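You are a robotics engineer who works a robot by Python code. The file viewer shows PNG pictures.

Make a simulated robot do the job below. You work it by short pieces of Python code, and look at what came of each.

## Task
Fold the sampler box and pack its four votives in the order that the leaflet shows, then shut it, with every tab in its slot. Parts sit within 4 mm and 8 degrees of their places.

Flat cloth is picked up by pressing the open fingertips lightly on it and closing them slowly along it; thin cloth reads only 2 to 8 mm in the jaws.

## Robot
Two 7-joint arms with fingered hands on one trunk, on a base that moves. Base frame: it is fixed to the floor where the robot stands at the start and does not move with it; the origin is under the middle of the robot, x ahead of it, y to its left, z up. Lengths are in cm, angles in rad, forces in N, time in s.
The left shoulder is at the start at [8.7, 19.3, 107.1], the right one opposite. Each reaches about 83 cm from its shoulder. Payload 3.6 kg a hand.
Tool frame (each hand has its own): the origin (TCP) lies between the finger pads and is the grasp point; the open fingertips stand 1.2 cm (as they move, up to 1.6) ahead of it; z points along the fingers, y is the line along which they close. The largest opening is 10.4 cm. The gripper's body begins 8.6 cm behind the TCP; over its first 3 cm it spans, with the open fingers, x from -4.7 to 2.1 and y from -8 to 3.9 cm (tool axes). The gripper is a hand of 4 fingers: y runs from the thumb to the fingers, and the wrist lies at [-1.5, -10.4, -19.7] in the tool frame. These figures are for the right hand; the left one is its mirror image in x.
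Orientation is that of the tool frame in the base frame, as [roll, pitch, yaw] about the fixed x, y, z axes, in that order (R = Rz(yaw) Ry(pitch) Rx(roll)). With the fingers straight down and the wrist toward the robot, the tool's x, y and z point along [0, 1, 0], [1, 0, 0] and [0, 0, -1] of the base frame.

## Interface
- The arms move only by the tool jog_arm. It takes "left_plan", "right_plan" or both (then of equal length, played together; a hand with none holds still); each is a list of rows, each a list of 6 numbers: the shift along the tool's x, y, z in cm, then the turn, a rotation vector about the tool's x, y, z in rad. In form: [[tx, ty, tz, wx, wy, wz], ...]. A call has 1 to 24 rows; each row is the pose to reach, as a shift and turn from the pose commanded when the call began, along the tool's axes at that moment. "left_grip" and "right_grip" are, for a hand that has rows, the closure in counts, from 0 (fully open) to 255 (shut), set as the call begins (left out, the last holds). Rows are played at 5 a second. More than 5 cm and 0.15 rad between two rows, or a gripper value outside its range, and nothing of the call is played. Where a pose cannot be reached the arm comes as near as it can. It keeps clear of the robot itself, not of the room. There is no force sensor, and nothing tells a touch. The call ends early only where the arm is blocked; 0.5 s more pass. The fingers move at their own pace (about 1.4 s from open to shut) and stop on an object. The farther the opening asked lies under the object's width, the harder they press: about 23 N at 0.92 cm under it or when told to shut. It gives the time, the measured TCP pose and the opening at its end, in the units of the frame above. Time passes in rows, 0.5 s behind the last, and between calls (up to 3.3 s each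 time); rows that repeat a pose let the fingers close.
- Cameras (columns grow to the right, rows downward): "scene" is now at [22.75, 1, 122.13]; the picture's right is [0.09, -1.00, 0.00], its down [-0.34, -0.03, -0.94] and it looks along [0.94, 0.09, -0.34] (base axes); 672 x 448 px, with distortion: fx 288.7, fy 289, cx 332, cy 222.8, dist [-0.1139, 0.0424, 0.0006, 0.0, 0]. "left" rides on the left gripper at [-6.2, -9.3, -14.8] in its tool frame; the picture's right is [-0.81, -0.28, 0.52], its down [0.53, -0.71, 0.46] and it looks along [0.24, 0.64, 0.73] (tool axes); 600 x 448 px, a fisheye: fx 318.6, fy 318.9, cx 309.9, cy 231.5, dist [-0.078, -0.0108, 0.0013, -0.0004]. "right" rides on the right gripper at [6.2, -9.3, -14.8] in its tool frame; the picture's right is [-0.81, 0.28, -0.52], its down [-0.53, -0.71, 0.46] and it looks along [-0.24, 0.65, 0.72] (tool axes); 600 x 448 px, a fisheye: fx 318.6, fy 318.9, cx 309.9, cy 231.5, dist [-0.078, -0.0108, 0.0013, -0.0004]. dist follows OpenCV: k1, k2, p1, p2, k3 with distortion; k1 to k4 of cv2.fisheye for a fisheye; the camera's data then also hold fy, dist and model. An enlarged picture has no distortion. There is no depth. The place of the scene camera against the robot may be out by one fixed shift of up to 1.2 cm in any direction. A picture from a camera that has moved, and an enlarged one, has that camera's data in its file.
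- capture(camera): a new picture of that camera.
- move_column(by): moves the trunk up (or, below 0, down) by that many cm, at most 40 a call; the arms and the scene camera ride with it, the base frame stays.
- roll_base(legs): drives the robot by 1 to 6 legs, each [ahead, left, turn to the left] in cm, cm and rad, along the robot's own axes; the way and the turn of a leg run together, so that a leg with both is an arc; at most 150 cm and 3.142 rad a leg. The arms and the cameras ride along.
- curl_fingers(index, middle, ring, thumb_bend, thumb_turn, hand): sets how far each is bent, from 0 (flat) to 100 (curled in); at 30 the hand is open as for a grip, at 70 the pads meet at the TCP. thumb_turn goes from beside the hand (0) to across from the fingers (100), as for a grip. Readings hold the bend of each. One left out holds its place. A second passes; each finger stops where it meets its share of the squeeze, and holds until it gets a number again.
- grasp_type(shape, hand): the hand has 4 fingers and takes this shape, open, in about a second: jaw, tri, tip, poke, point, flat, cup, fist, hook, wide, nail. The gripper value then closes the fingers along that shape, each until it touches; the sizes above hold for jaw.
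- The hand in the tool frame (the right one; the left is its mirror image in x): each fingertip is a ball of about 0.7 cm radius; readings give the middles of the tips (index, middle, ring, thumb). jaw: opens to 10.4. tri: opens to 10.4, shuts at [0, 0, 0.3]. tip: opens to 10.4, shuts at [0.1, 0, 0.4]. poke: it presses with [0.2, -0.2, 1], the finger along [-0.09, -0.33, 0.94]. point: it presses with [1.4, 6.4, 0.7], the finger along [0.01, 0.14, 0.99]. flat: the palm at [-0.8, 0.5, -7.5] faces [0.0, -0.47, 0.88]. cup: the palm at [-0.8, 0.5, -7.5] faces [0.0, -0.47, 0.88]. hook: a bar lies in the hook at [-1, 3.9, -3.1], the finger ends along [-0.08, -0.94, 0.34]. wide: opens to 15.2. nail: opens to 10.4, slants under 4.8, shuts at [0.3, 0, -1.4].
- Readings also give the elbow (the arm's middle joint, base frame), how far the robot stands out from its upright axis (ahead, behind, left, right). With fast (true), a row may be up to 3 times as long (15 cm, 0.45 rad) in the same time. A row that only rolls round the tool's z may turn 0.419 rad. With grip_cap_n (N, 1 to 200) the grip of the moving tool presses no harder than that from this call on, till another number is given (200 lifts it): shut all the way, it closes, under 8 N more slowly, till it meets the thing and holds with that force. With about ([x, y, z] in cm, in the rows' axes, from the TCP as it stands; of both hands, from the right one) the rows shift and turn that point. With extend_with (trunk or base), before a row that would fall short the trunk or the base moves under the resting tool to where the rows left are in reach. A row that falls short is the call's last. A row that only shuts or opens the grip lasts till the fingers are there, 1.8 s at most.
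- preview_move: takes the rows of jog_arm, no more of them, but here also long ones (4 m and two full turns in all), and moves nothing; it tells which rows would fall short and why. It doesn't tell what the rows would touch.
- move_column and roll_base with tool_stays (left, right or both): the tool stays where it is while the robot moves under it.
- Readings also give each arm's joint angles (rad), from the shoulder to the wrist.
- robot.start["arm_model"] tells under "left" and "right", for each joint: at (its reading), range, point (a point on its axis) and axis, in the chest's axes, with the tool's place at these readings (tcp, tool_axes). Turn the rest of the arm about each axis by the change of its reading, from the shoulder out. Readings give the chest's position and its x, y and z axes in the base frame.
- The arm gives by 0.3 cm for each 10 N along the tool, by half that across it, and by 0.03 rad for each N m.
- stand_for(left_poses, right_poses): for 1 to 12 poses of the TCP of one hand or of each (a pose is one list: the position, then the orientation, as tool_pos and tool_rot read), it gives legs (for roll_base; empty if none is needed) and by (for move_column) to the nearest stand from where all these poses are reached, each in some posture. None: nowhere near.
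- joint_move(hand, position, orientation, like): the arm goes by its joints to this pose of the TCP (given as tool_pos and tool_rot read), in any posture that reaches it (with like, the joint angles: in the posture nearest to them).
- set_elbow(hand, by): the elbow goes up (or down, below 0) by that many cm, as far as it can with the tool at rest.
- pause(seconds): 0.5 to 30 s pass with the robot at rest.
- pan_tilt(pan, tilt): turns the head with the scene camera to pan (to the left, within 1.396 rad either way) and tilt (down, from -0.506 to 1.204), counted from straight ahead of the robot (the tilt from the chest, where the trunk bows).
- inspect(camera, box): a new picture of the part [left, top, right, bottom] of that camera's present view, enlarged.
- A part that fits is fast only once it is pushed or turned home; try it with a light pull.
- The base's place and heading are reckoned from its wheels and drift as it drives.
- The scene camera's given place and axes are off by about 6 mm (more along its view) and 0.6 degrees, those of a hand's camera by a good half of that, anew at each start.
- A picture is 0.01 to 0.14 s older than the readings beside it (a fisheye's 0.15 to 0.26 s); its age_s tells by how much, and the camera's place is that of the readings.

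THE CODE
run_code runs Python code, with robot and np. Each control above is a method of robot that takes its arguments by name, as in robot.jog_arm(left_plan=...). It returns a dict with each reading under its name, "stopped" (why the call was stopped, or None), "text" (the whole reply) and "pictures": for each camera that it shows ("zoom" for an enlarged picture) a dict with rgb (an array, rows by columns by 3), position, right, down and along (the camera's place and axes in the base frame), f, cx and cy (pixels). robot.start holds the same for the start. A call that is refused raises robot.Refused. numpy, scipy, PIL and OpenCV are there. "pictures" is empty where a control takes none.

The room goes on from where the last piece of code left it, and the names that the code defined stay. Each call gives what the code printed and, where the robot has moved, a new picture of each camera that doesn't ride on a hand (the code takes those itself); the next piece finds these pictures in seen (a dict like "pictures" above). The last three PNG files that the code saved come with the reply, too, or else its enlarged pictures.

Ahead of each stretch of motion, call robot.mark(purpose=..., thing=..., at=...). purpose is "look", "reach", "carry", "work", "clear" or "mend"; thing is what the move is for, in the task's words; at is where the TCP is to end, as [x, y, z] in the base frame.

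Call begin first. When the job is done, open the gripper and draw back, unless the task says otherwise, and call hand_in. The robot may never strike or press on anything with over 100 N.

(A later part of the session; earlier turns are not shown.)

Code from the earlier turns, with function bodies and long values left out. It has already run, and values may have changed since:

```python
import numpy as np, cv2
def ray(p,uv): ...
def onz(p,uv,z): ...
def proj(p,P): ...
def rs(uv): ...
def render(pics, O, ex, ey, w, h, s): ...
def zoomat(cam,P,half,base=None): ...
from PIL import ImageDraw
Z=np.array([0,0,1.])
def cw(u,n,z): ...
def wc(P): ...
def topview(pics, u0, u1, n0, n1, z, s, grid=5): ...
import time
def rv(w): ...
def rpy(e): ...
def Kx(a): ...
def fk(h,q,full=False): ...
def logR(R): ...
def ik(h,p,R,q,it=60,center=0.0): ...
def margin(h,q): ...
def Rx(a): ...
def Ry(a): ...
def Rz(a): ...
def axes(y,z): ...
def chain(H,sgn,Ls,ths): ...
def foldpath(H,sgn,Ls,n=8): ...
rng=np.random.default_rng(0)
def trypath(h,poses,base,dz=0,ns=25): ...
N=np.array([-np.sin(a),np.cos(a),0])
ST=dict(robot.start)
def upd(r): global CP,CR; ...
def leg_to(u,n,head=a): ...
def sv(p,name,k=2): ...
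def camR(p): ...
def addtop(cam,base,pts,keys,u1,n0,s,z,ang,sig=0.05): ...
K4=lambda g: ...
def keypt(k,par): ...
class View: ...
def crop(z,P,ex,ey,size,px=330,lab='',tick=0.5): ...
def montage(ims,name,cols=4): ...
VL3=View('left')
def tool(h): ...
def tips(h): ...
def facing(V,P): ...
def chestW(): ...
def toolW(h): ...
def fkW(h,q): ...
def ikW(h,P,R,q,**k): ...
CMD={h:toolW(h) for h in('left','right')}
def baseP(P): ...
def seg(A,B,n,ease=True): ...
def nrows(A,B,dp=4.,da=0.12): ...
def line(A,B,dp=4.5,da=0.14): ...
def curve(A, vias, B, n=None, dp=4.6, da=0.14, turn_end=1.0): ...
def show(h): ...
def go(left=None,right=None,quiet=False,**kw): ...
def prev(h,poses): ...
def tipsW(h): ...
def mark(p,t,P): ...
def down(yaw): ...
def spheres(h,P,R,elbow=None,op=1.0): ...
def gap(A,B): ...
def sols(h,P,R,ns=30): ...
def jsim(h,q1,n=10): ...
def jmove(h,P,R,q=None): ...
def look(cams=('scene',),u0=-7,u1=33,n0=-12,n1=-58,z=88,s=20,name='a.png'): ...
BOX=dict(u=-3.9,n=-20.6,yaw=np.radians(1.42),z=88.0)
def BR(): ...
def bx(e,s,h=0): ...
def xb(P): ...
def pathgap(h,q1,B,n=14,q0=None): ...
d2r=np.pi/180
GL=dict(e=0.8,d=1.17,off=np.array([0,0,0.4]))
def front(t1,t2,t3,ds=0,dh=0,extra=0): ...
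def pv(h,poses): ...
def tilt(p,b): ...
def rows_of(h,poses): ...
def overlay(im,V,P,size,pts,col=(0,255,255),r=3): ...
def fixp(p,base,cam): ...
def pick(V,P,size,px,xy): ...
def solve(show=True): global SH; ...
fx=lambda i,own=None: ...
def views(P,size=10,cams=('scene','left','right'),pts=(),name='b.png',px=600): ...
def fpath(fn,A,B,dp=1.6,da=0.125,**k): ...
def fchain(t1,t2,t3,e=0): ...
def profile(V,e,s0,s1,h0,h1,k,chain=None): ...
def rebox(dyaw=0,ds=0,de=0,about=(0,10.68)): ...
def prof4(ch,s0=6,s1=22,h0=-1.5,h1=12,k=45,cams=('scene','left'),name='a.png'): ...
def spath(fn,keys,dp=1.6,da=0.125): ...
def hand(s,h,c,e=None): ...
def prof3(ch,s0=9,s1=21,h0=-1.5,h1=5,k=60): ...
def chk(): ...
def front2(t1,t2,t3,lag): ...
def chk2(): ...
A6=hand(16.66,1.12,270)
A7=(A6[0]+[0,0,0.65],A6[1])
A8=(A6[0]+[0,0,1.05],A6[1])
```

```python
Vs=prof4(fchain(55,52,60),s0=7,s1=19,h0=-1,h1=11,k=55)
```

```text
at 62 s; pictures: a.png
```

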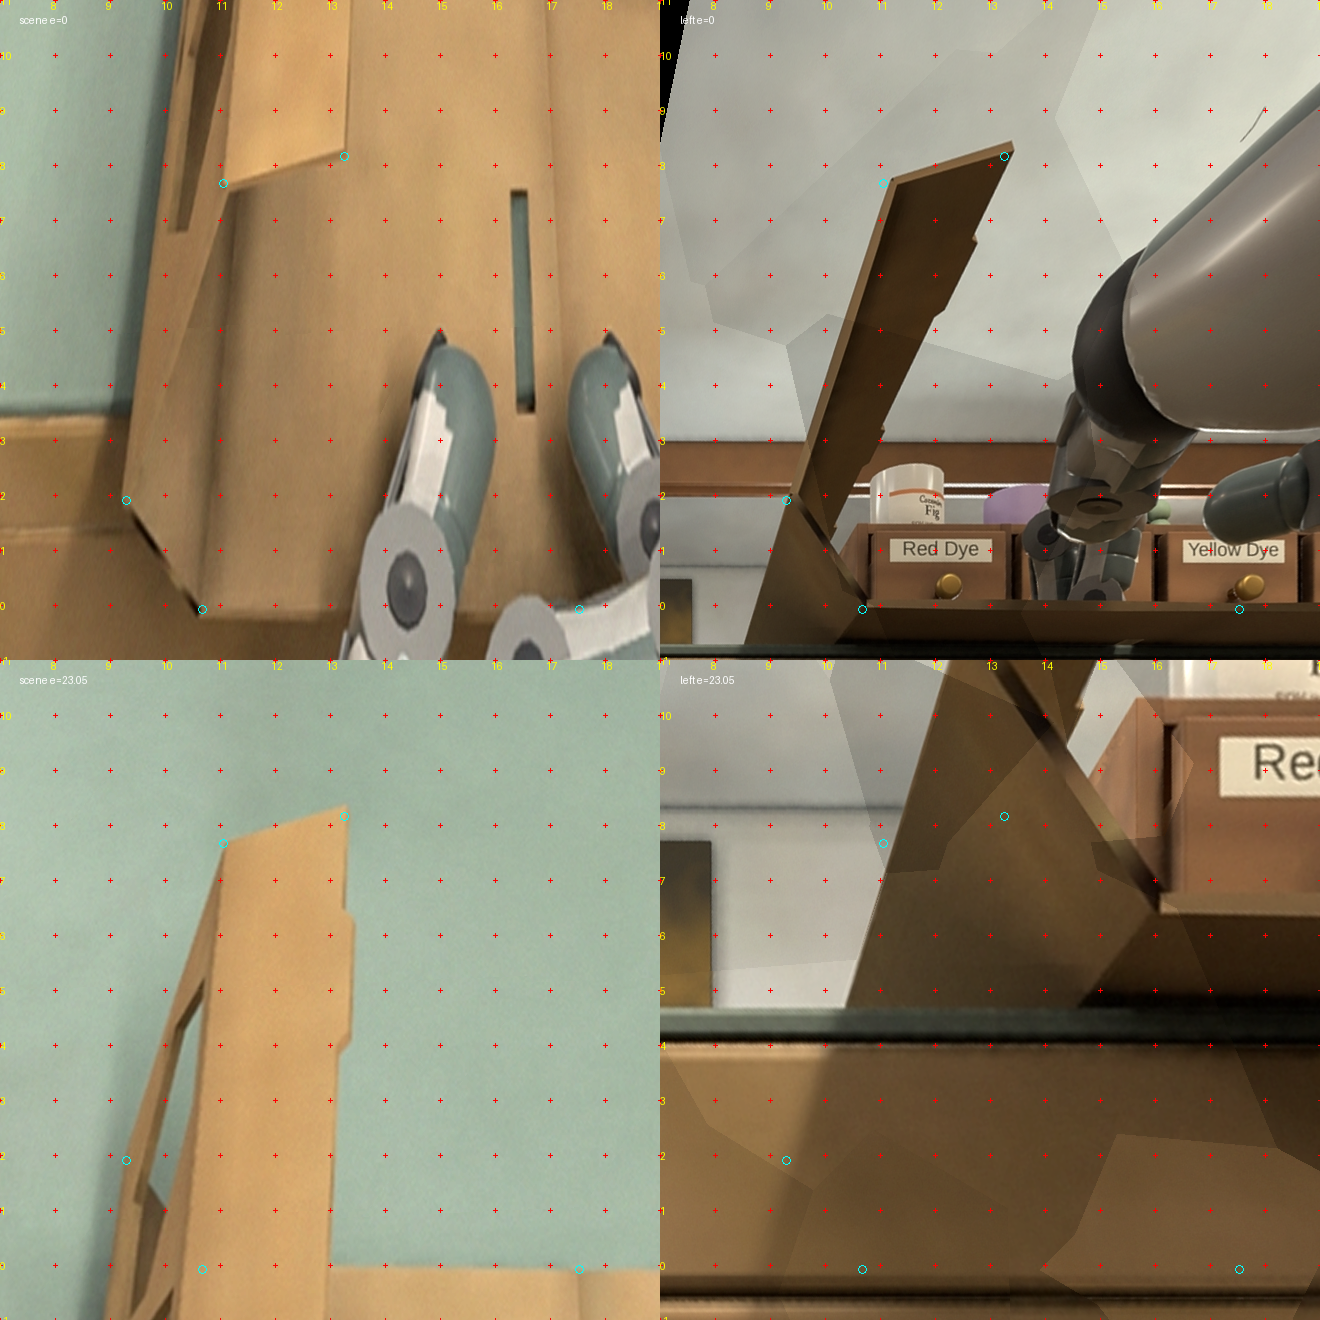

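```python
GL['e']=0.85
Gb=hand(12.25,7.98,163.5)
mark('mend','narrow wall of the sampler box deck',Gb[0])
back=BR()@np.array([-3.2,0,0])
A=CMD['left'];A1=(A[0]+back,A[1]);B1=(Gb[0]+back,Gb[1])
path=seg(A,A1,2)+line(A1,B1,da=0.145)+seg(B1,Gb,3);print(len(path),pv('left',path))
go(left=path,left_grip=195);print(ST['left_fingertips'],xb(tipsW('left')))
Vs=prof4(fchain(56,51.5,56),s0=7,s1=19,h0=3,h1=12,k=55)
```

```text
22 every row is in reach
["left joints allow a turn about the tool's z of: [1.92, -1.745]"]
left tcp [ -3.28 -32.25  96.18] off [ 0.02  0.1  -0.05] rot off deg [-0.06 -0.1  -0.26] open 2.56 q [ 0.48  0.3  -1.37  1.47  1.25  1.69 -0.88]
[[0.07, 1.89, 0.29], [0.81, -0.41, -4.71], [2.48, -0.74, -5.51], [0.03, -2.07, 0.24]] [[ 0.71 11.51  9.85]
 [-4.28 11.43  7.43]
 [-5.07  9.92  6.63]
 [ 0.66 12.67  6.07]]
at 67 s; pictures: scene, a.png
```

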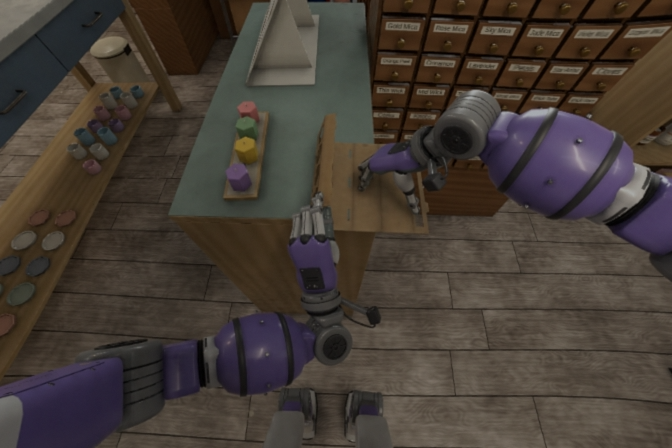

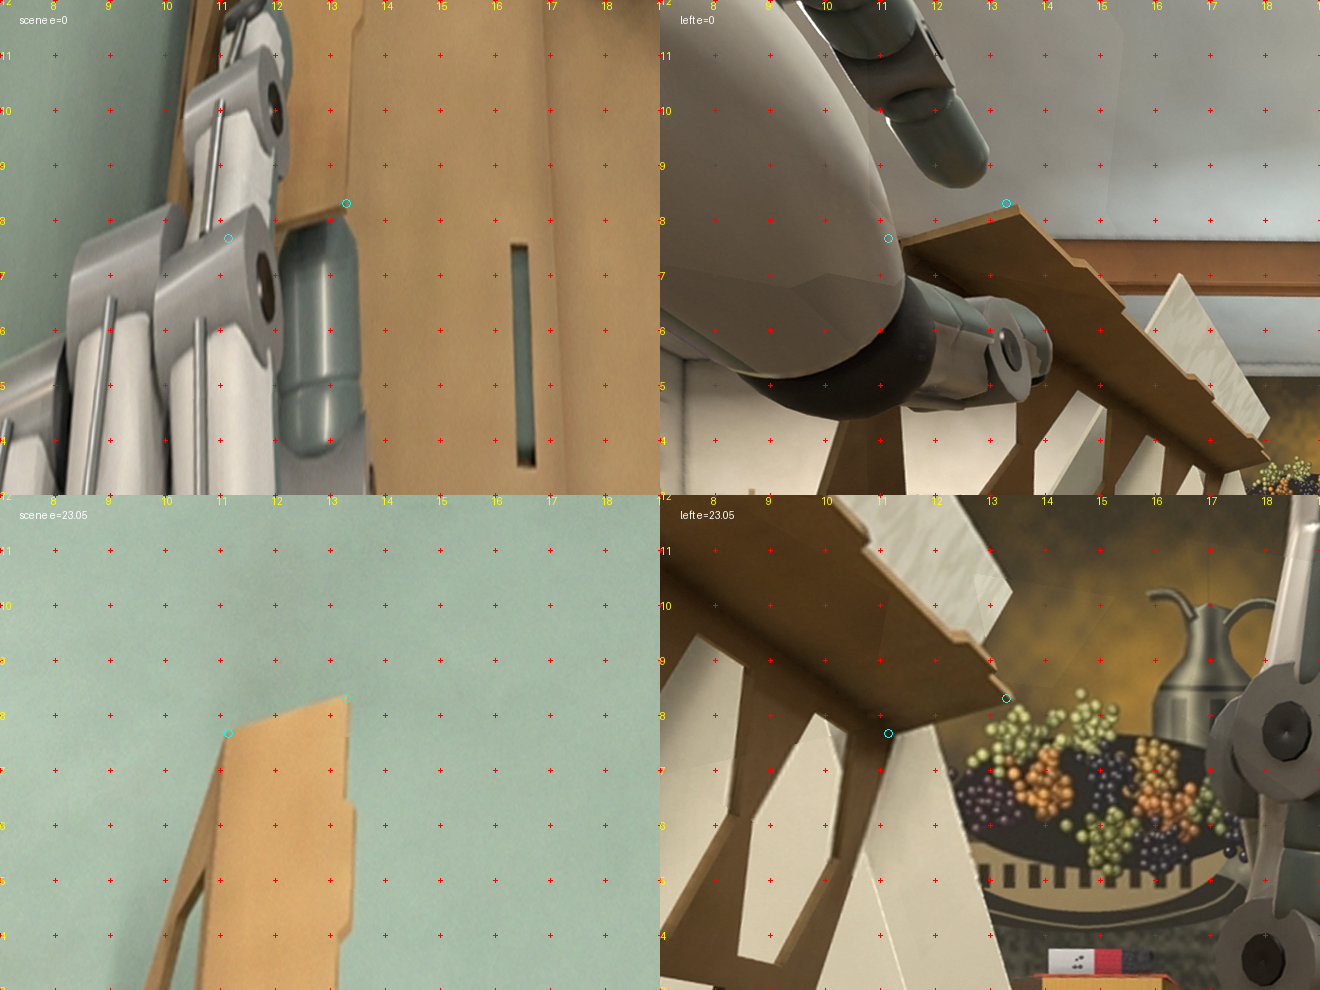

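```python
Gb=hand(12.42,7.98,163.5)
go(left=[Gb],left_grip=255);print(ST['left_fingertips'],xb(tipsW('left')))
path=spath(front2,[(56,51.5,56,0),(72,66,76,4),(82,79,89,6),(86,89,92,7)]);print(len(path),pv('left',path))
mark('work','press the deck tabs into their slots',front2(90,90,90,0)[0])
go(left=path);print(ST['left_fingertips'],xb(tipsW('left')),xb(CMD['left'][0]+CMD['left'][1]@GL['off']))
chk2();Vs=prof3(fchain(90,90,90))
```

```text
["left joints allow a turn about the tool's z of: [1.92, -1.745]"]
left tcp [ -3.36 -32.34  96.09] off [-0.05  0.18 -0.14] rot off deg [-0.06 -0.1  -0.26] open 1.6 q [ 0.48  0.3  -1.37  1.47  1.24  1.69 -0.88]
[[-0.09, 1.22, 0.35], [0.81, -0.41, -4.71], [2.48, -0.74, -5.51], [0.0, -1.6, 0.19]] [[ 0.7  11.94  9.17]
 [-4.36 11.52  7.34]
 [-5.15 10.01  6.54]
 [ 0.54 12.66  6.44]]
16 every row is in reach
["left joints allow a turn about the tool's z of: [0.0, -2.443]"]
left tcp [ -3.39 -36.84  89.81] off [-0.03  0.02  0.  ] rot off deg [-0.    0.04 -0.27] open 0.0 q [ 0.51  0.6  -1.36  1.87  1.7   0.66 -2.87]
[[-0.27, 0.17, 0.36], [0.76, -0.15, -5.83], [2.5, -0.4, -6.69], [-0.12, -0.83, 0.33]] [[ 0.73 16.85  1.41]
 [-5.46 16.57  2.46]
 [-6.32 16.44  4.22]
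 [ 0.7  15.86  1.63]] [ 0.85 16.58  1.7 ]
at 71 s; pictures: scene, b.png, a.png
```

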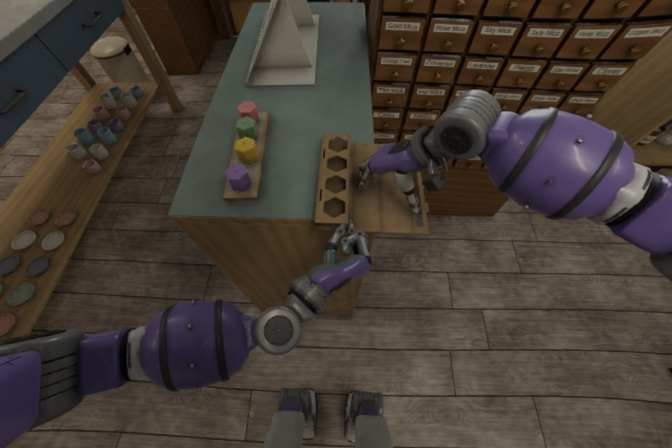

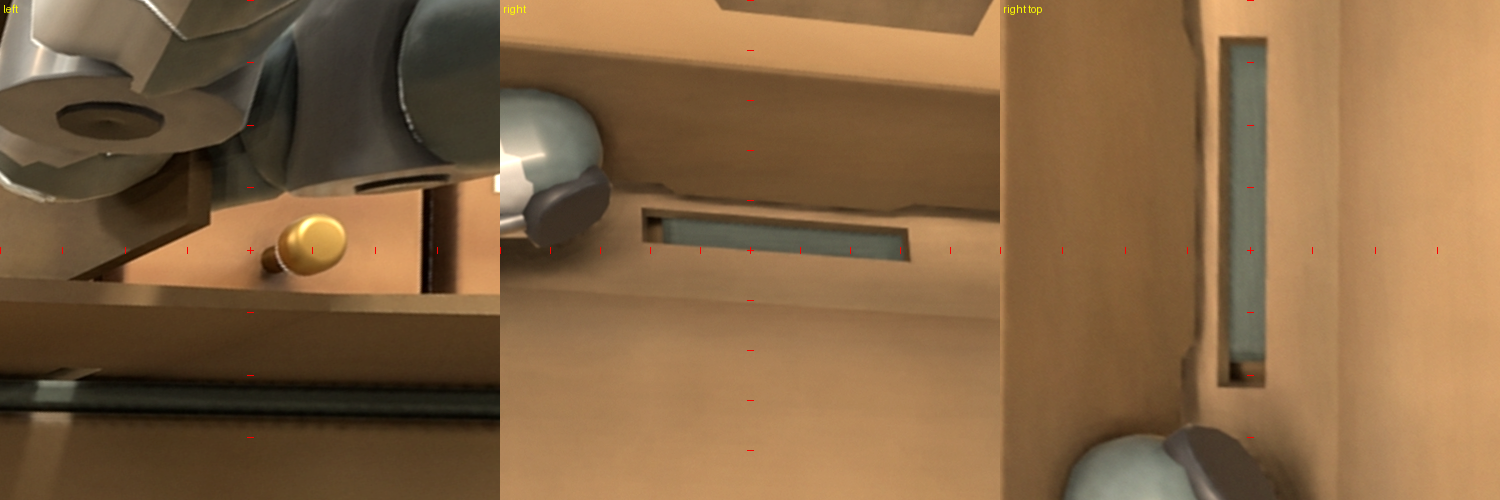

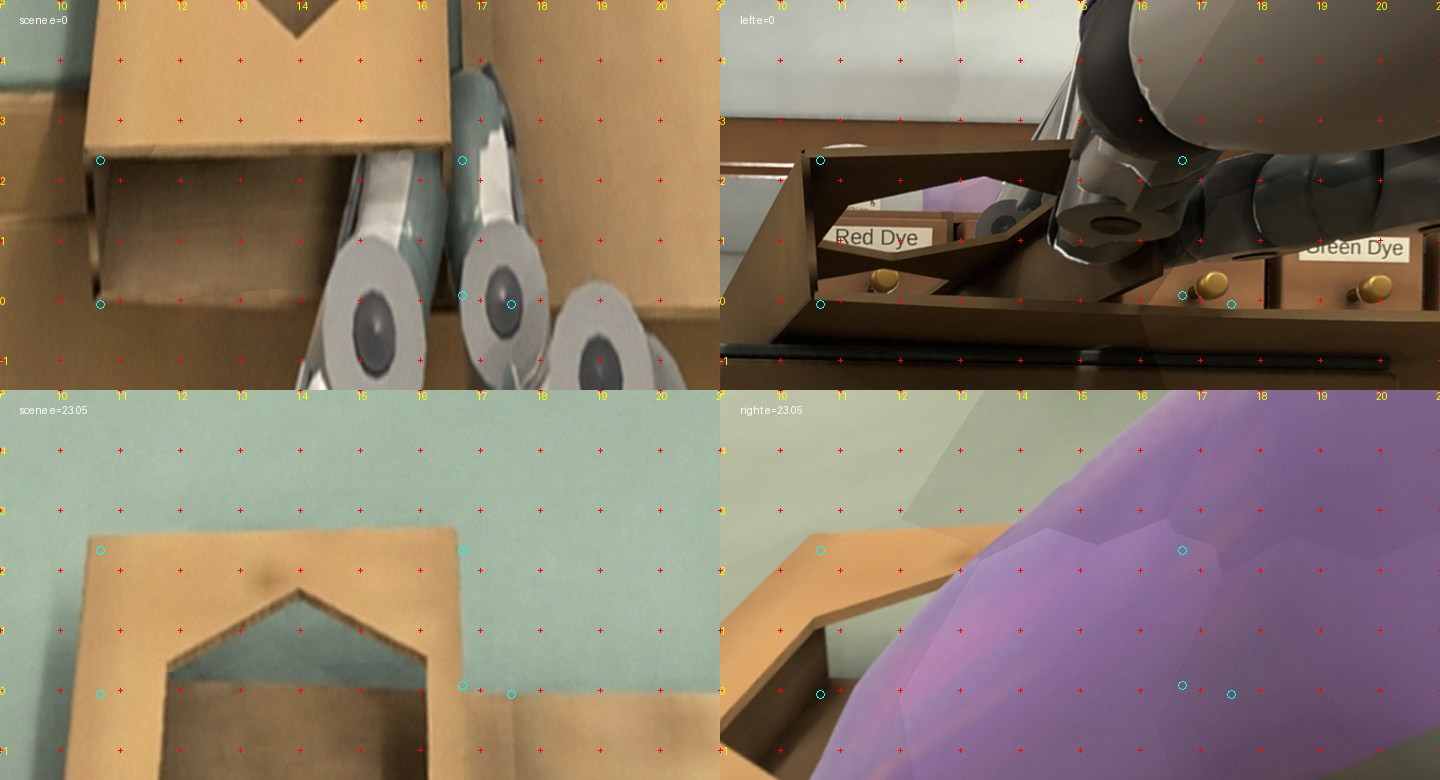

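```python
A1=hand(16.87,1.48,271)
go(left=seg(CMD['left'],A1,3));print(ST['left_fingertips'],xb(tipsW('left')))
chk2();Vs=prof3(fchain(90,90,90))
```

```text
["left joints allow a turn about the tool's z of: [0.175, -2.443]"]
left tcp [ -3.36 -37.07  89.6 ] off [0.   0.08 0.  ] rot off deg [-0.16 -0.09 -0.04] open 0.0 q [ 0.5   0.58 -1.36  1.83  1.62  0.68 -2.75]
[[-0.27, 0.17, 0.36], [0.76, -0.15, -5.83], [2.5, -0.4, -6.69], [0.0, -0.82, 0.3]] [[ 0.76 17.1   1.21]
 [-5.43 16.79  2.23]
 [-6.29 16.57  3.97]
 [ 0.7  16.11  1.49]]
at 72 s; pictures: scene, b.png, a.png
```

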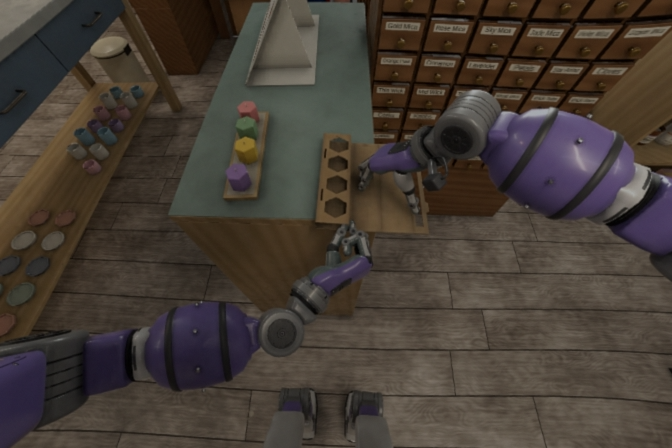

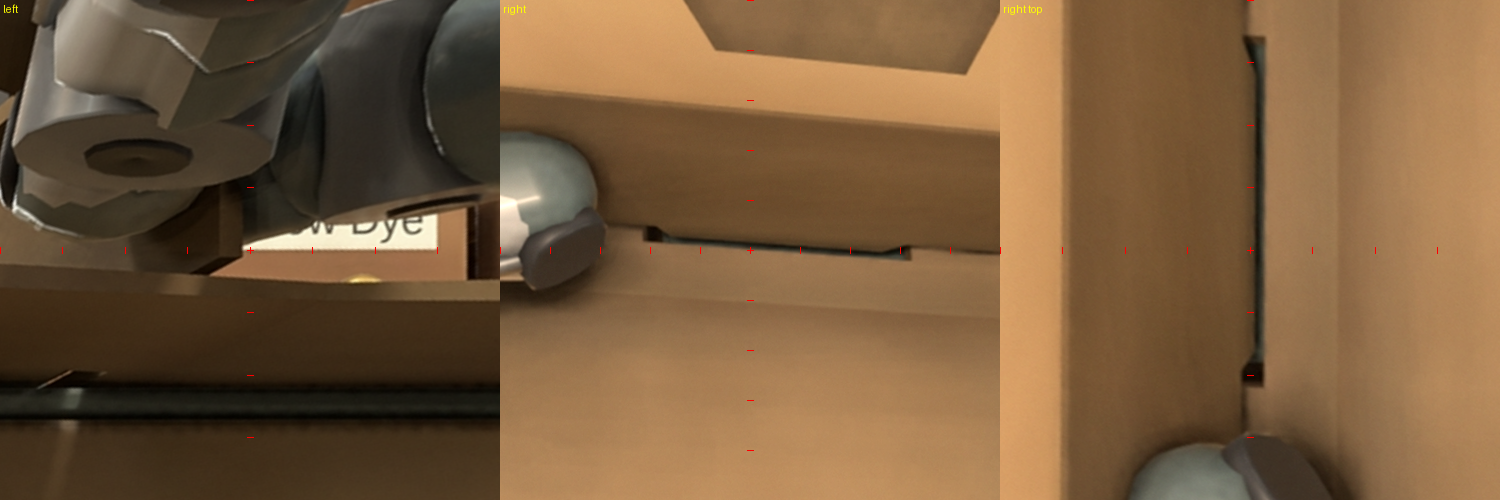

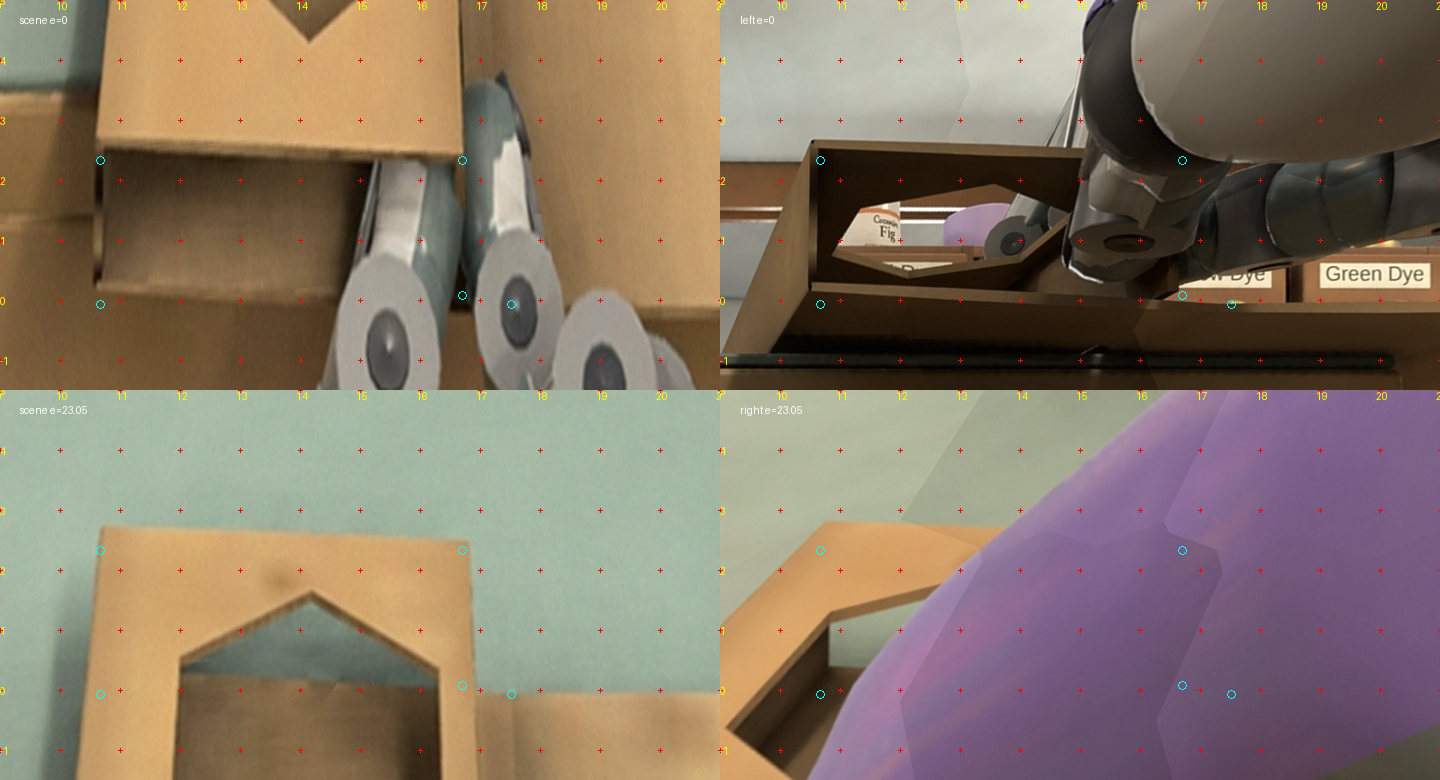

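```python
A2=hand(16.87,0.93,270.5)
go(left=seg(CMD['left'],A2,4));print(ST['left_fingertips'],xb(tipsW('left')))
chk2();Vs=prof3(fchain(90,90,90))
```

```text
["left joints allow a turn about the tool's z of: [0.175, -2.443]"]
left tcp [ -3.45 -37.13  89.34] off [-0.09  0.02  0.29] rot off deg [-0.04 -0.31  0.02] open 0.0 q [ 0.5   0.58 -1.37  1.81  1.59  0.69 -2.73]
[[-0.27, 0.17, 0.36], [0.76, -0.15, -5.83], [2.5, -0.4, -6.69], [0.11, -0.71, 0.26]] [[ 0.67 17.16  0.95]
 [-5.53 16.85  1.95]
 [-6.4  16.61  3.69]
 [ 0.56 16.28  1.34]]
at 74 s; pictures: scene, b.png, a.png
```

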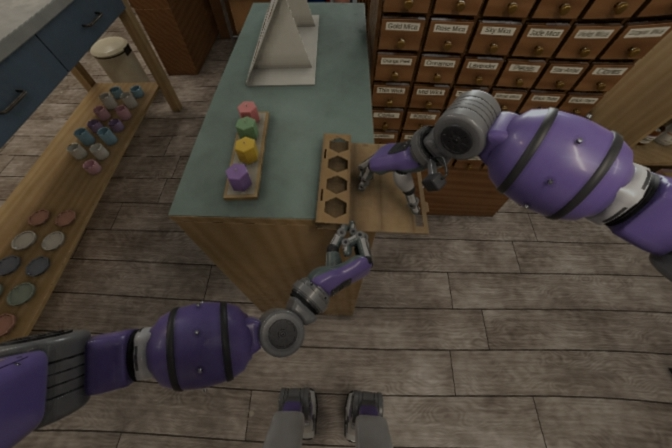

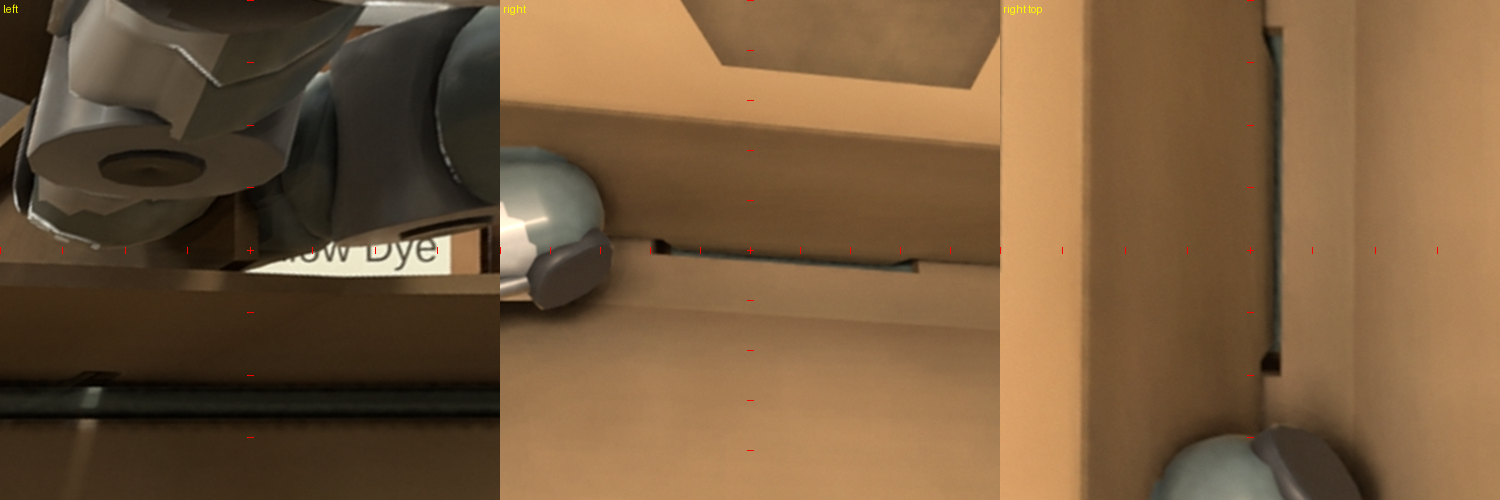

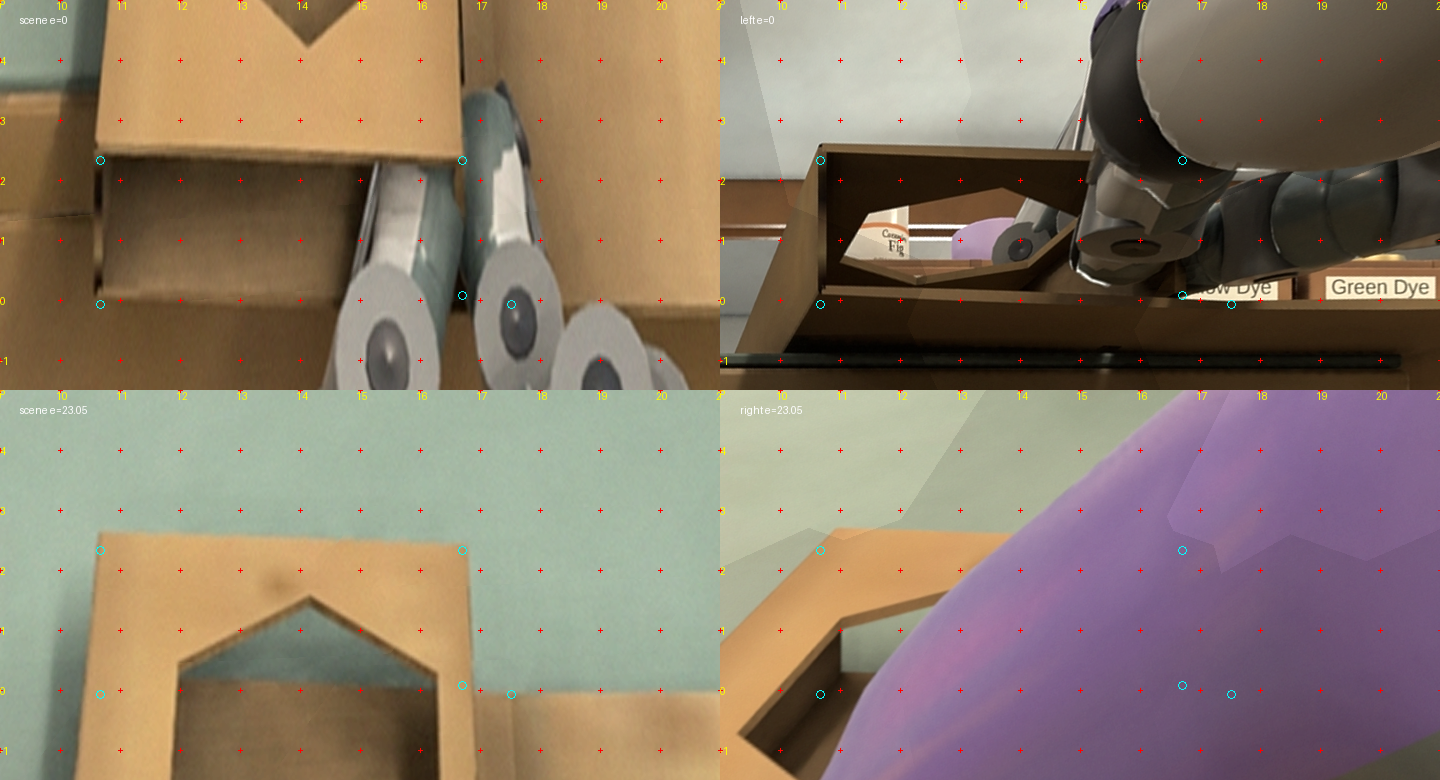

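```python
A6=hand(16.85,1.2,270.5)
mark('clear','deck of the sampler box',A6[0]+back)
go(left=[CMD['left']]+seg(CMD['left'],A6,2),left_grip=225);print(ST['left_fingertips'],xb(tipsW('left')))
chk2()
go(left=seg(CMD['left'],(A6[0]+BR()@[-4,0,0],A6[1]),3))
Vs=prof3(fchain(90,90,90))
```

```text
["left joints allow a turn about the tool's z of: [0.175, -2.443]"]
left tcp [ -3.22 -37.1   89.21] off [ 0.14  0.03 -0.11] rot off deg [0.15 0.18 0.02] open 1.27 q [ 0.5   0.58 -1.36  1.82  1.61  0.68 -2.74]
[[-0.02, 0.76, 0.22], [0.86, -0.32, -4.87], [2.55, -0.66, -5.72], [0.02, -0.83, 0.25]] [[ 0.76 17.72  1.06]
 [-4.33 16.65  1.97]
 [-5.17 16.33  3.66]
 [ 0.79 16.13  1.12]]
["left joints allow a turn about the tool's z of: [0.0, -2.094]"]
left tcp [ -7.44 -36.95  89.42] off [-0.08  0.14  0.1 ] rot off deg [0.15 0.18 0.02] open 1.11 q [ 0.42  0.6  -1.39  1.89  1.56  0.73 -2.78]
at 77 s; pictures: scene, b.png, a.png
```

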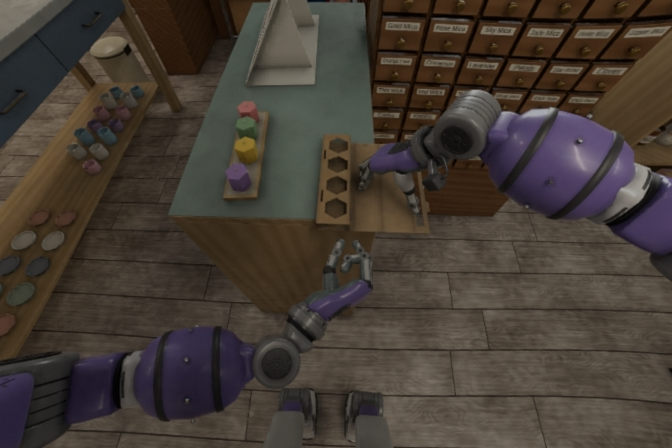

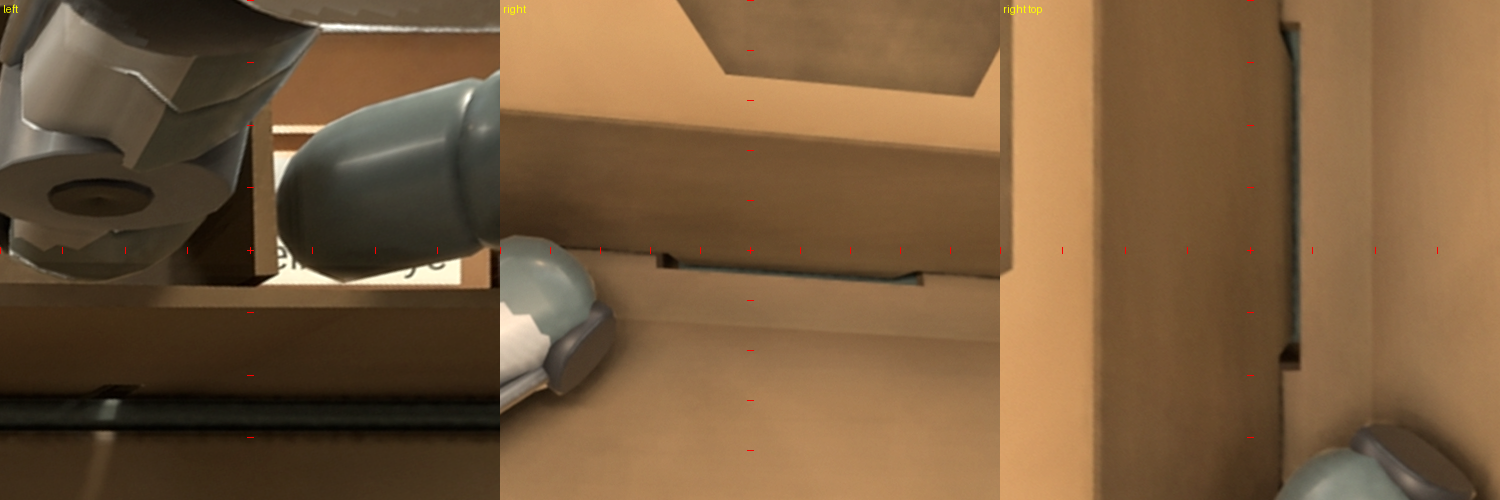

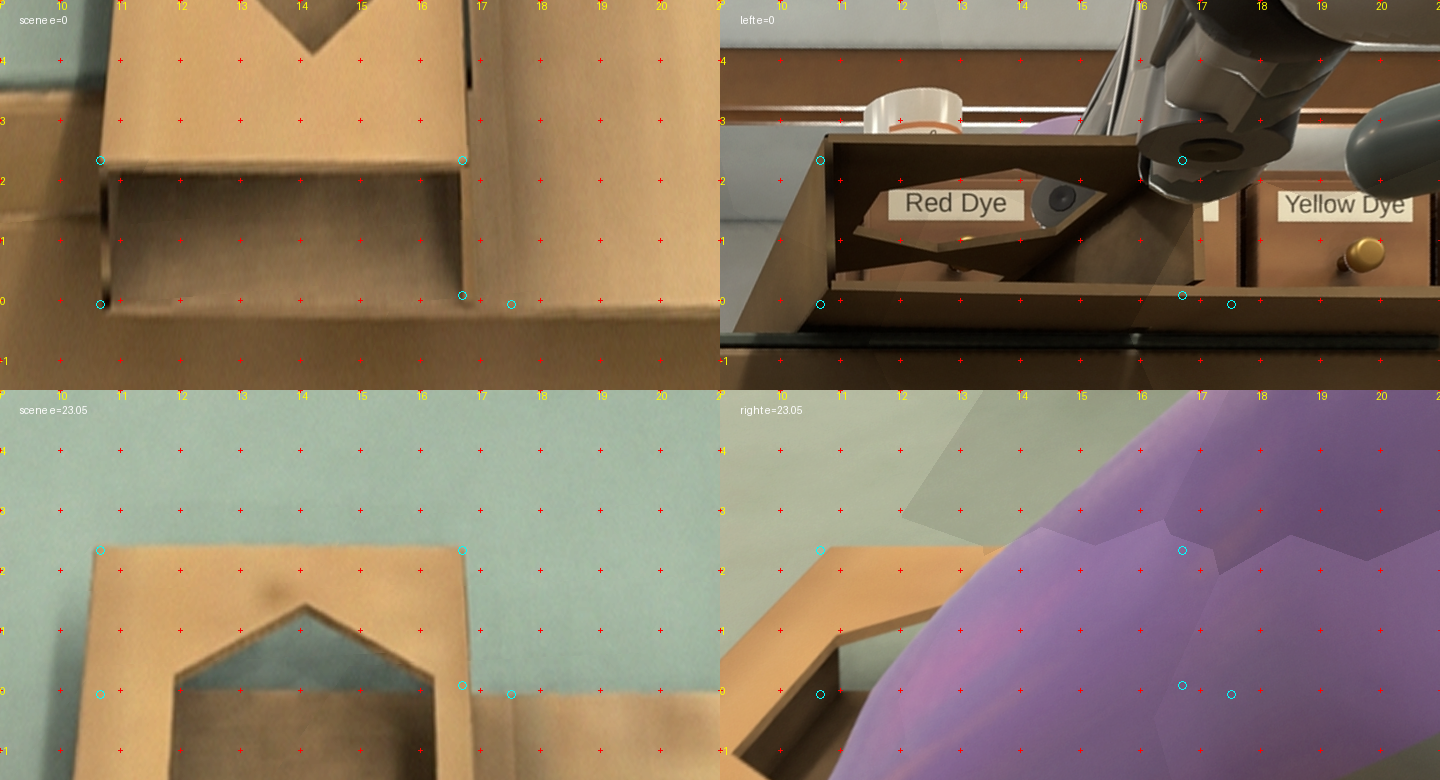

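```python
VS=View('scene');VL=View('left');VR=View('right')
for u in(6,12,18,24,29):
    VS.zoom(cw(u,-13,93));VR.zoom(cw(u,-13,93))
for u in(6,14,22,29):VL.zoom(cw(u,-13,92))
def tv(V,z,u0=2,u1=32,n0=-8,n1=-19,s=36):
    im=topview(V.all(),u0,u1,n0,n1,z,s,1);ImageDraw.Draw(im).text((40,40),V.cam+' z=%g'%z,fill=(255,255,255));return im
montage([tv(VS,93),tv(VL3,93),tv(VR,93)],'a.png',3)
print(wc(VS.p['position']),wc(VL3.p['position']),wc(VR.p['position']),wc(VL.p['position']))
P=cw(6.5,-13.8,91);crop([VL.zoom(P,70)],P,-N,-Z,10,700,'left',0.5).save('b.png')
```

```text
[-29.88 -34.84 136.6 ] [ -6.56 -22.99 131.33] [ -6.08 -46.35 106.23] [-22.58 -27.13  83.18]
at 77 s; pictures: a.png, b.png
```

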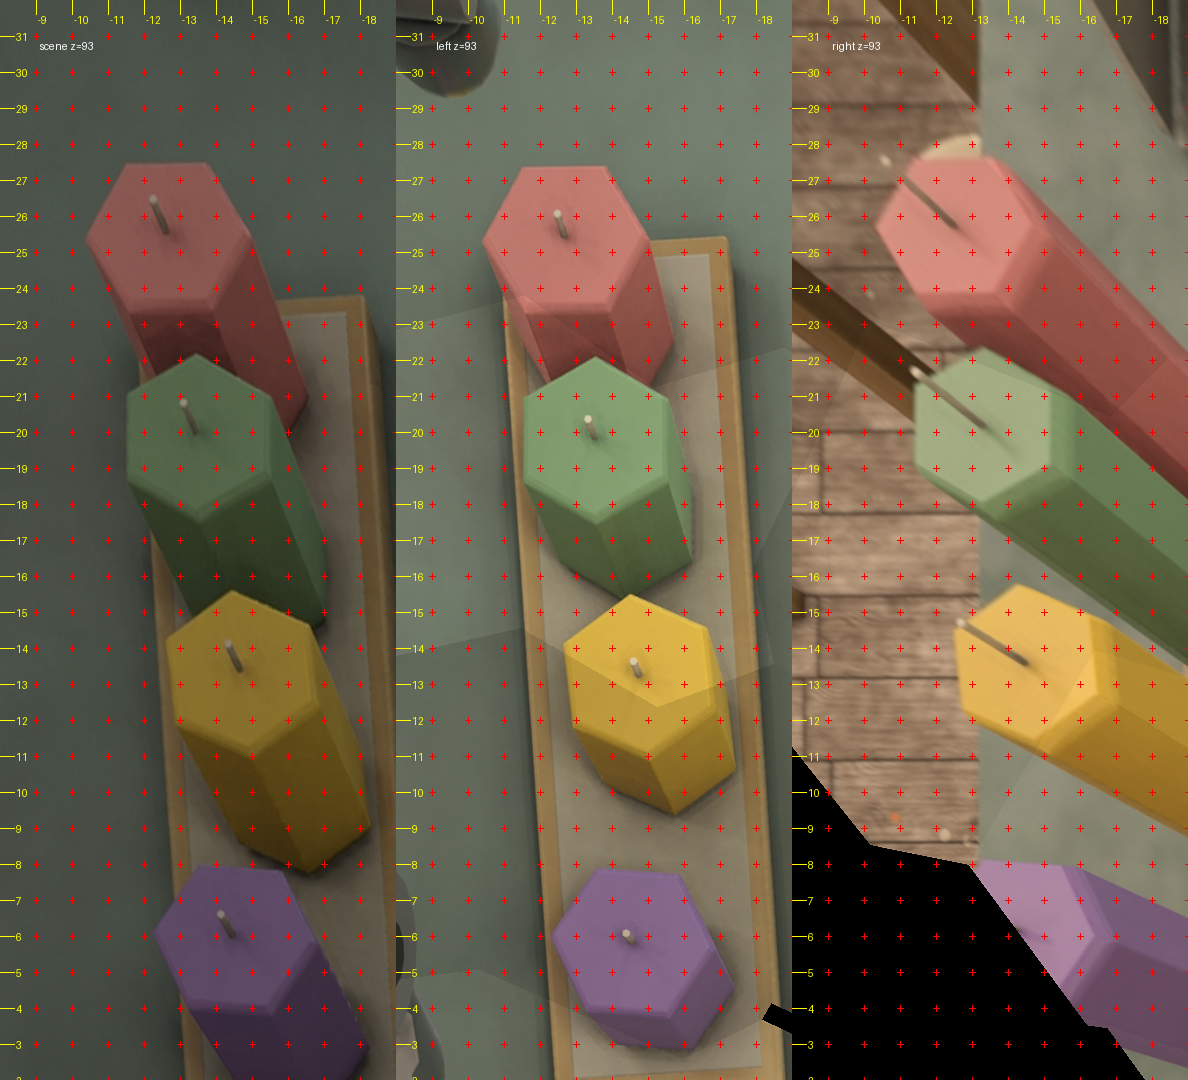

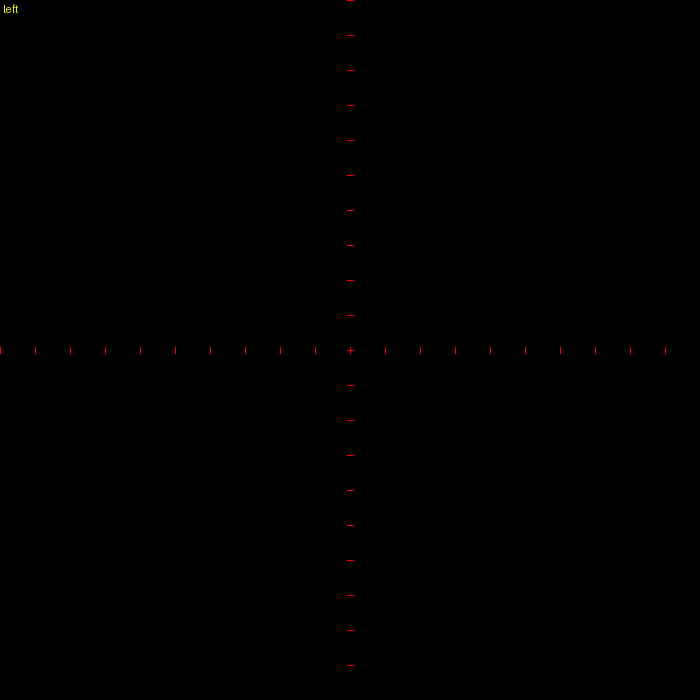

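```python
rebox(0.35,0.06,0.0)
VOT={'pink':(25.45,-12.66,0.0),'green':(19.85,-13.5,-29.5),'yellow':(13.25,-14.72,-24.2),'purple':(5.9,-14.52,-4.2)}
HOLE={'pink':3.39,'yellow':8.81,'green':14.24,'purple':19.66};HS=14.13
qr=np.array(ST['right_joint angles']);B=spheres('right',*toolW('right'),fkW('right',qr)[2][3])
for c in('green','pink'):
    u,n,y=VOT[c];R=down(y*d2r);P=np.array([u,n,99.])
    for q in sols('left',P,R):print(c,q,round(margin('left',q),2),fkW('left',q)[2][3],pathgap('left',q,B))
for c in('pink','purple'):
    P=bx(HOLE[c],HS,3.9);R=down(-30*d2r+BOX['yaw'])
    for q in sols('left',P,R):print('place',c,q,round(margin('left',q),2),gap(spheres('left',P,R,fkW('left',q)[2][3],0.45),B))
```

```text
green [ 1.39  0.74 -1.11  1.29  1.25 -0.98 -0.05] 1.03 [-15.39   3.69 118.21] (np.float64(-0.5), np.float64(-1.5), 45)
green [ 1.18  0.61 -0.68  1.29  1.01 -1.18 -0.16] 0.82 [-15.81   0.91 113.31] (np.float64(-0.7), np.float64(-0.9), 45)
green [ 1.09  0.47 -0.4   1.29 -2.31  1.32  2.87] 0.13 [-15.81  -2.34 110.33] (np.float64(0.5), np.float64(1.4), 64)
green [ 2.06 -0.31  2.3   1.29  1.9   0.98  1.43] 0.09 [ -8.48 -22.83 132.51] (np.float64(3.1), np.float64(2.5), 183)
green [ 2.02 -0.34  2.21  1.29 -1.19 -1.03 -1.69] 0.06 [ -8.55 -23.67 131.38] (np.float64(-0.2), np.float64(2.2), 180)
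green [-1.1   2.46  0.87  1.29  1.97 -0.44 -0.08] 0.06 [-12.86   2.44 131.17] (np.float64(7.4), np.float64(-0.8), 117)
pink [ 1.43  0.55 -1.07  1.09  0.84 -1.06  0.51] 0.94 [-12.2   -1.3  117.86] (np.float64(-0.7), np.float64(-1.7), 51)
pink [ 1.29  0.46 -0.74  1.09  0.64 -1.17  0.38] 0.84 [-12.58  -3.39 114.64] (np.float64(-1.1), np.float64(-1.3), 51)
pink [ 1.21  0.35 -0.49  1.09  0.47 -1.24  0.25] 0.76 [-12.76  -5.88 112.45] (np.float64(-1.6), np.float64(-1.7), 51)
pink [ 1.75  0.6  -1.73  1.09 -1.95  0.81 -2.44] 0.56 [-11.12  -0.27 124.81] (np.float64(1.7), np.float64(-1.0), 68)
pink [ 1.97 -0.34  2.21  1.09  1.73  0.65  2.16] 0.06 [ -8.44 -23.78 130.08] (np.float64(2.4), np.float64(2.5), 176)
pink [ 1.92 -0.38  2.08  1.09 -1.32 -0.72 -0.96] 0.02 [ -8.62 -24.65 128.63] (np.float64(-0.6), np.float64(2.4), 164)
place pink [ 1.15  0.6  -1.34  2.05  0.5  -1.23  0.9 ] 0.46 (np.float64(2.2), 5, 1)
place pink [ 0.91  0.53 -1.07  2.05  0.44 -1.34  0.69] 0.46 (np.float64(2.2), 5, 1)
place pink [ 1.48  0.61 -1.72  2.05 -2.6   1.09 -1.97] 0.26 (np.float64(2.2), 5, 1)
place purple [ 1.17  0.31 -1.01  1.35  0.68 -1.08  0.33] 0.71 (np.float64(5.8), 16, 13)
place purple [ 1.67  0.38 -1.85  1.35 -2.12  0.68 -2.37] 0.64 (np.float64(5.8), 16, 13)
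at 77 s; pictures: none, as the robot has not moved
```

```python
def pathgap(h,q1,B,n=14,q0=None):
    q0=np.array(ST[h+'_joint angles']) if q0 is None else q0;g=[];lo=[];ln=0;Pp=None
    for t in np.linspace(0,1,n):
        P,R,pts=fkW(h,q0*(1-t)+q1*t);S=spheres(h,P,R,pts[3],0.5);g.append(gap(S,B)[0])
        d1=np.linalg.norm(np.maximum(0,np.c_[2-S[:,0],S[:,2]-94,S[:,1]+9,-18-S[:,1]]),axis=1)-S[:,3]
        d2=np.linalg.norm(np.maximum(0,np.c_[-4-S[:,0],S[:,2]-BOXTOP,S[:,1]+29,-39-S[:,1]]),axis=1)-S[:,3]
        d3=np.linalg.norm(np.maximum(0,np.c_[-4-S[:,0],S[:,2]-88.2,S[:,1]-2,-54-S[:,1]]),axis=1)-S[:,3]
        lo.append(min(d1.min(),d2.min(),d3.min()) if t>0 else 99)
        if Pp is not None:ln+=np.linalg.norm(P-Pp)
        Pp=P
    return min(g),round(min(lo),1),round(ln)
BOXTOP=90.7
u,n,y=VOT['green'];Rt=down(y*d2r);Pt=np.array([u,n,98.]);qt=np.array([1.39,0.74,-1.11,1.29,1.25,-0.98,-0.05])
q0=np.array(ST['left_joint angles']);P0,R0c=CMD['left']
best=[];t0=time.time()
for it in range(1500):
    # rows to Pa (same branch), joints to Pv, rows on to the votive
    Pa=P0+np.array([rng.uniform(-5,0),rng.uniform(0,22),rng.uniform(0,12)])*(rng.random()<0.8);Ra=R0c
    qa,e=ikW('left',Pa,Ra,q0,it=15)
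    if e>0.01:continue
    Pv=np.array([rng.uniform(0,20),rng.uniform(-16,-2),rng.uniform(99,110)]);Rv=rv([rng.uniform(-0.3,0.3),rng.uniform(-0.5,0.1),rng.uniform(-0.4,0.4)])@Rt
    qv,e=ikW('left',Pv,Rv,qt+rng.normal(size=7)*0.2,it=20)
    if e>0.01 or qv[5]>-0.5 or margin('left',qv)<0.2:continue
    g,lo,ln=pathgap('left',qv,B,10,qa)
    if g>4 and lo>3:best.append((ln+np.linalg.norm(Pv-Pt)+np.linalg.norm(Pa-P0)+10*np.linalg.norm(logR(Rv@Rt.T)),g,lo,ln,Pa-P0,Pv,Rv,qv,qa))
best.sort(key=lambda b:b[0]);print(len(best),time.time()-t0)
for b in best[:8]:print(round(b[0]),b[1:6],logR(b[6]@Rt.T),b[7])
```

```text
77 33.08190655708313
56 (np.float64(5.5), np.float64(3.1), 29, array([-0.98,  6.52,  8.35]), array([  6.9 , -13.43, 104.48])) [-0.21 -0.02 -0.08] [ 1.05  1.13 -0.77  1.89  1.43 -0.95  0.05]
59 (np.float64(8.1), np.float64(3.6), 26, array([-0.69,  8.9 , 10.65]), array([  2.76, -11.49,  99.8 ])) [-0.14 -0.13  0.1 ] [ 0.96  1.34 -0.97  2.15  0.93 -0.68  0.57]
60 (np.float64(11.3), np.float64(4.7), 21, array([-1.21, 12.45, 10.35]), array([  2.09, -13.26, 102.33])) [ 0.02 -0.29 -0.34] [ 1.07  1.37 -1.03  2.19  1.15 -0.61 -0.03]
60 (np.float64(10.2), np.float64(3.6), 28, array([-3.35, 11.33,  2.75]), array([  4.67, -13.28, 104.45])) [-0.12 -0.34  0.1 ] [ 0.92  1.32 -0.87  2.26  0.64 -0.72  0.75]
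61 (np.float64(10.0), np.float64(4.1), 25, array([-1.79, 12.03,  8.74]), array([  4.68, -12.77, 106.48])) [-0.04 -0.22 -0.24] [ 1.05  1.27 -0.8   2.1   1.31 -0.83 -0.02]
61 (np.float64(6.3), np.float64(6.5), 29, array([-0.78,  7.11,  6.89]), array([  5.24, -13.79, 108.58])) [ 0.   -0.4  -0.08] [ 0.76  1.19 -0.49  2.28  0.85 -0.91  0.31]
62 (np.float64(5.0), np.float64(5.4), 32, array([-4.39,  4.44,  6.43]), array([  5.96, -14.95, 108.05])) [-0.18 -0.29  0.05] [ 1.23  1.3  -1.05  2.21  0.91 -0.71  0.64]
63 (np.float64(16.6), np.float64(3.7), 20, array([-2.48, 18.65,  9.19]), array([  1.71,  -9.02, 101.23])) [-0.07 -0.2  -0.15] [ 1.12  1.46 -1.14  2.12  1.28 -0.52  0.04]
at 77 s; pictures: none, as the robot has not moved
```

```python
def cnt(op): return int(round(255*(1-op/10.45)))
Pa=P0+[-1.5,9,8];Pv=np.array([7,-13,104.5]);Rv=rv([-0.15,-0.1,-0.08])@Rt
mark('reach','green votive',[u,n,92.8])
go(left=line(CMD['left'],(Pa,R0c)),left_grip=cnt(5.1))
qv,e=ikW('left',Pv,Rv,[1.05,1.13,-0.77,1.89,1.43,-0.95,0.05]);g=pathgap('left',qv,B);print(qv,e,g)
if g[0]>4 and g[1]>2.5:
    jmove('left',Pv,Rv,qv)
    Ph=np.array([u,n,96.2])
    go(left=curve(CMD['left'],[Ph+[-2,0,4]],(Ph,Rt)));print(ST['left_fingertips'],tipsW('left'))
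    Vs=views([u,n,93],size=10,cams=('scene','left'),pts=[[u,n,93.03]]+[np.r_[np.array([u,n])+2.28*np.array([np.cos(t),np.sin(t)]),92.85] for t in (np.arange(6)*60+30+y)*d2r])
```

```text
["left joints allow a turn about the tool's z of: [0.0, -3.491]"]
left tcp [ -8.82 -28.29  97.2 ] off [ 0.04 -0.21 -0.12] rot off deg [ 0.11  0.11 -0.15] open 4.82 q [ 0.4   0.98 -1.34  2.27  1.66  0.73 -2.81]
[ 1.03  1.16 -0.78  1.96  1.32 -0.9   0.1 ] 2.3203688938872885e-07 (np.float64(7.1), np.float64(2.7), 29)
left tcp [  7.02 -12.94 104.45] off [ 0.02  0.06 -0.05] rot off deg [-0.26 -0.12  0.04] open 4.85 q [ 1.02  1.16 -0.77  1.96  1.31 -0.89  0.09]
["left joints allow a turn about the tool's z of: [0.698, -2.094]"]
left tcp [ 19.8  -13.68  96.27] off [-0.05 -0.18  0.07] rot off deg [ 0.03 -0.06  0.06] open 4.85 q [ 1.24  0.67 -0.92  1.26  1.13 -1.01 -0.11]
[[-0.01, 3.23, 0.42], [0.94, -0.31, -4.71], [2.54, -0.69, -5.42], [-0.07, -3.48, 0.4]] [[ 22.61 -15.28  95.85]
 [ 19.99 -12.71 100.98]
 [ 20.44 -11.13 101.69]
 [ 16.73 -12.03  95.87]]
at 83 s; pictures: scene, b.png
```

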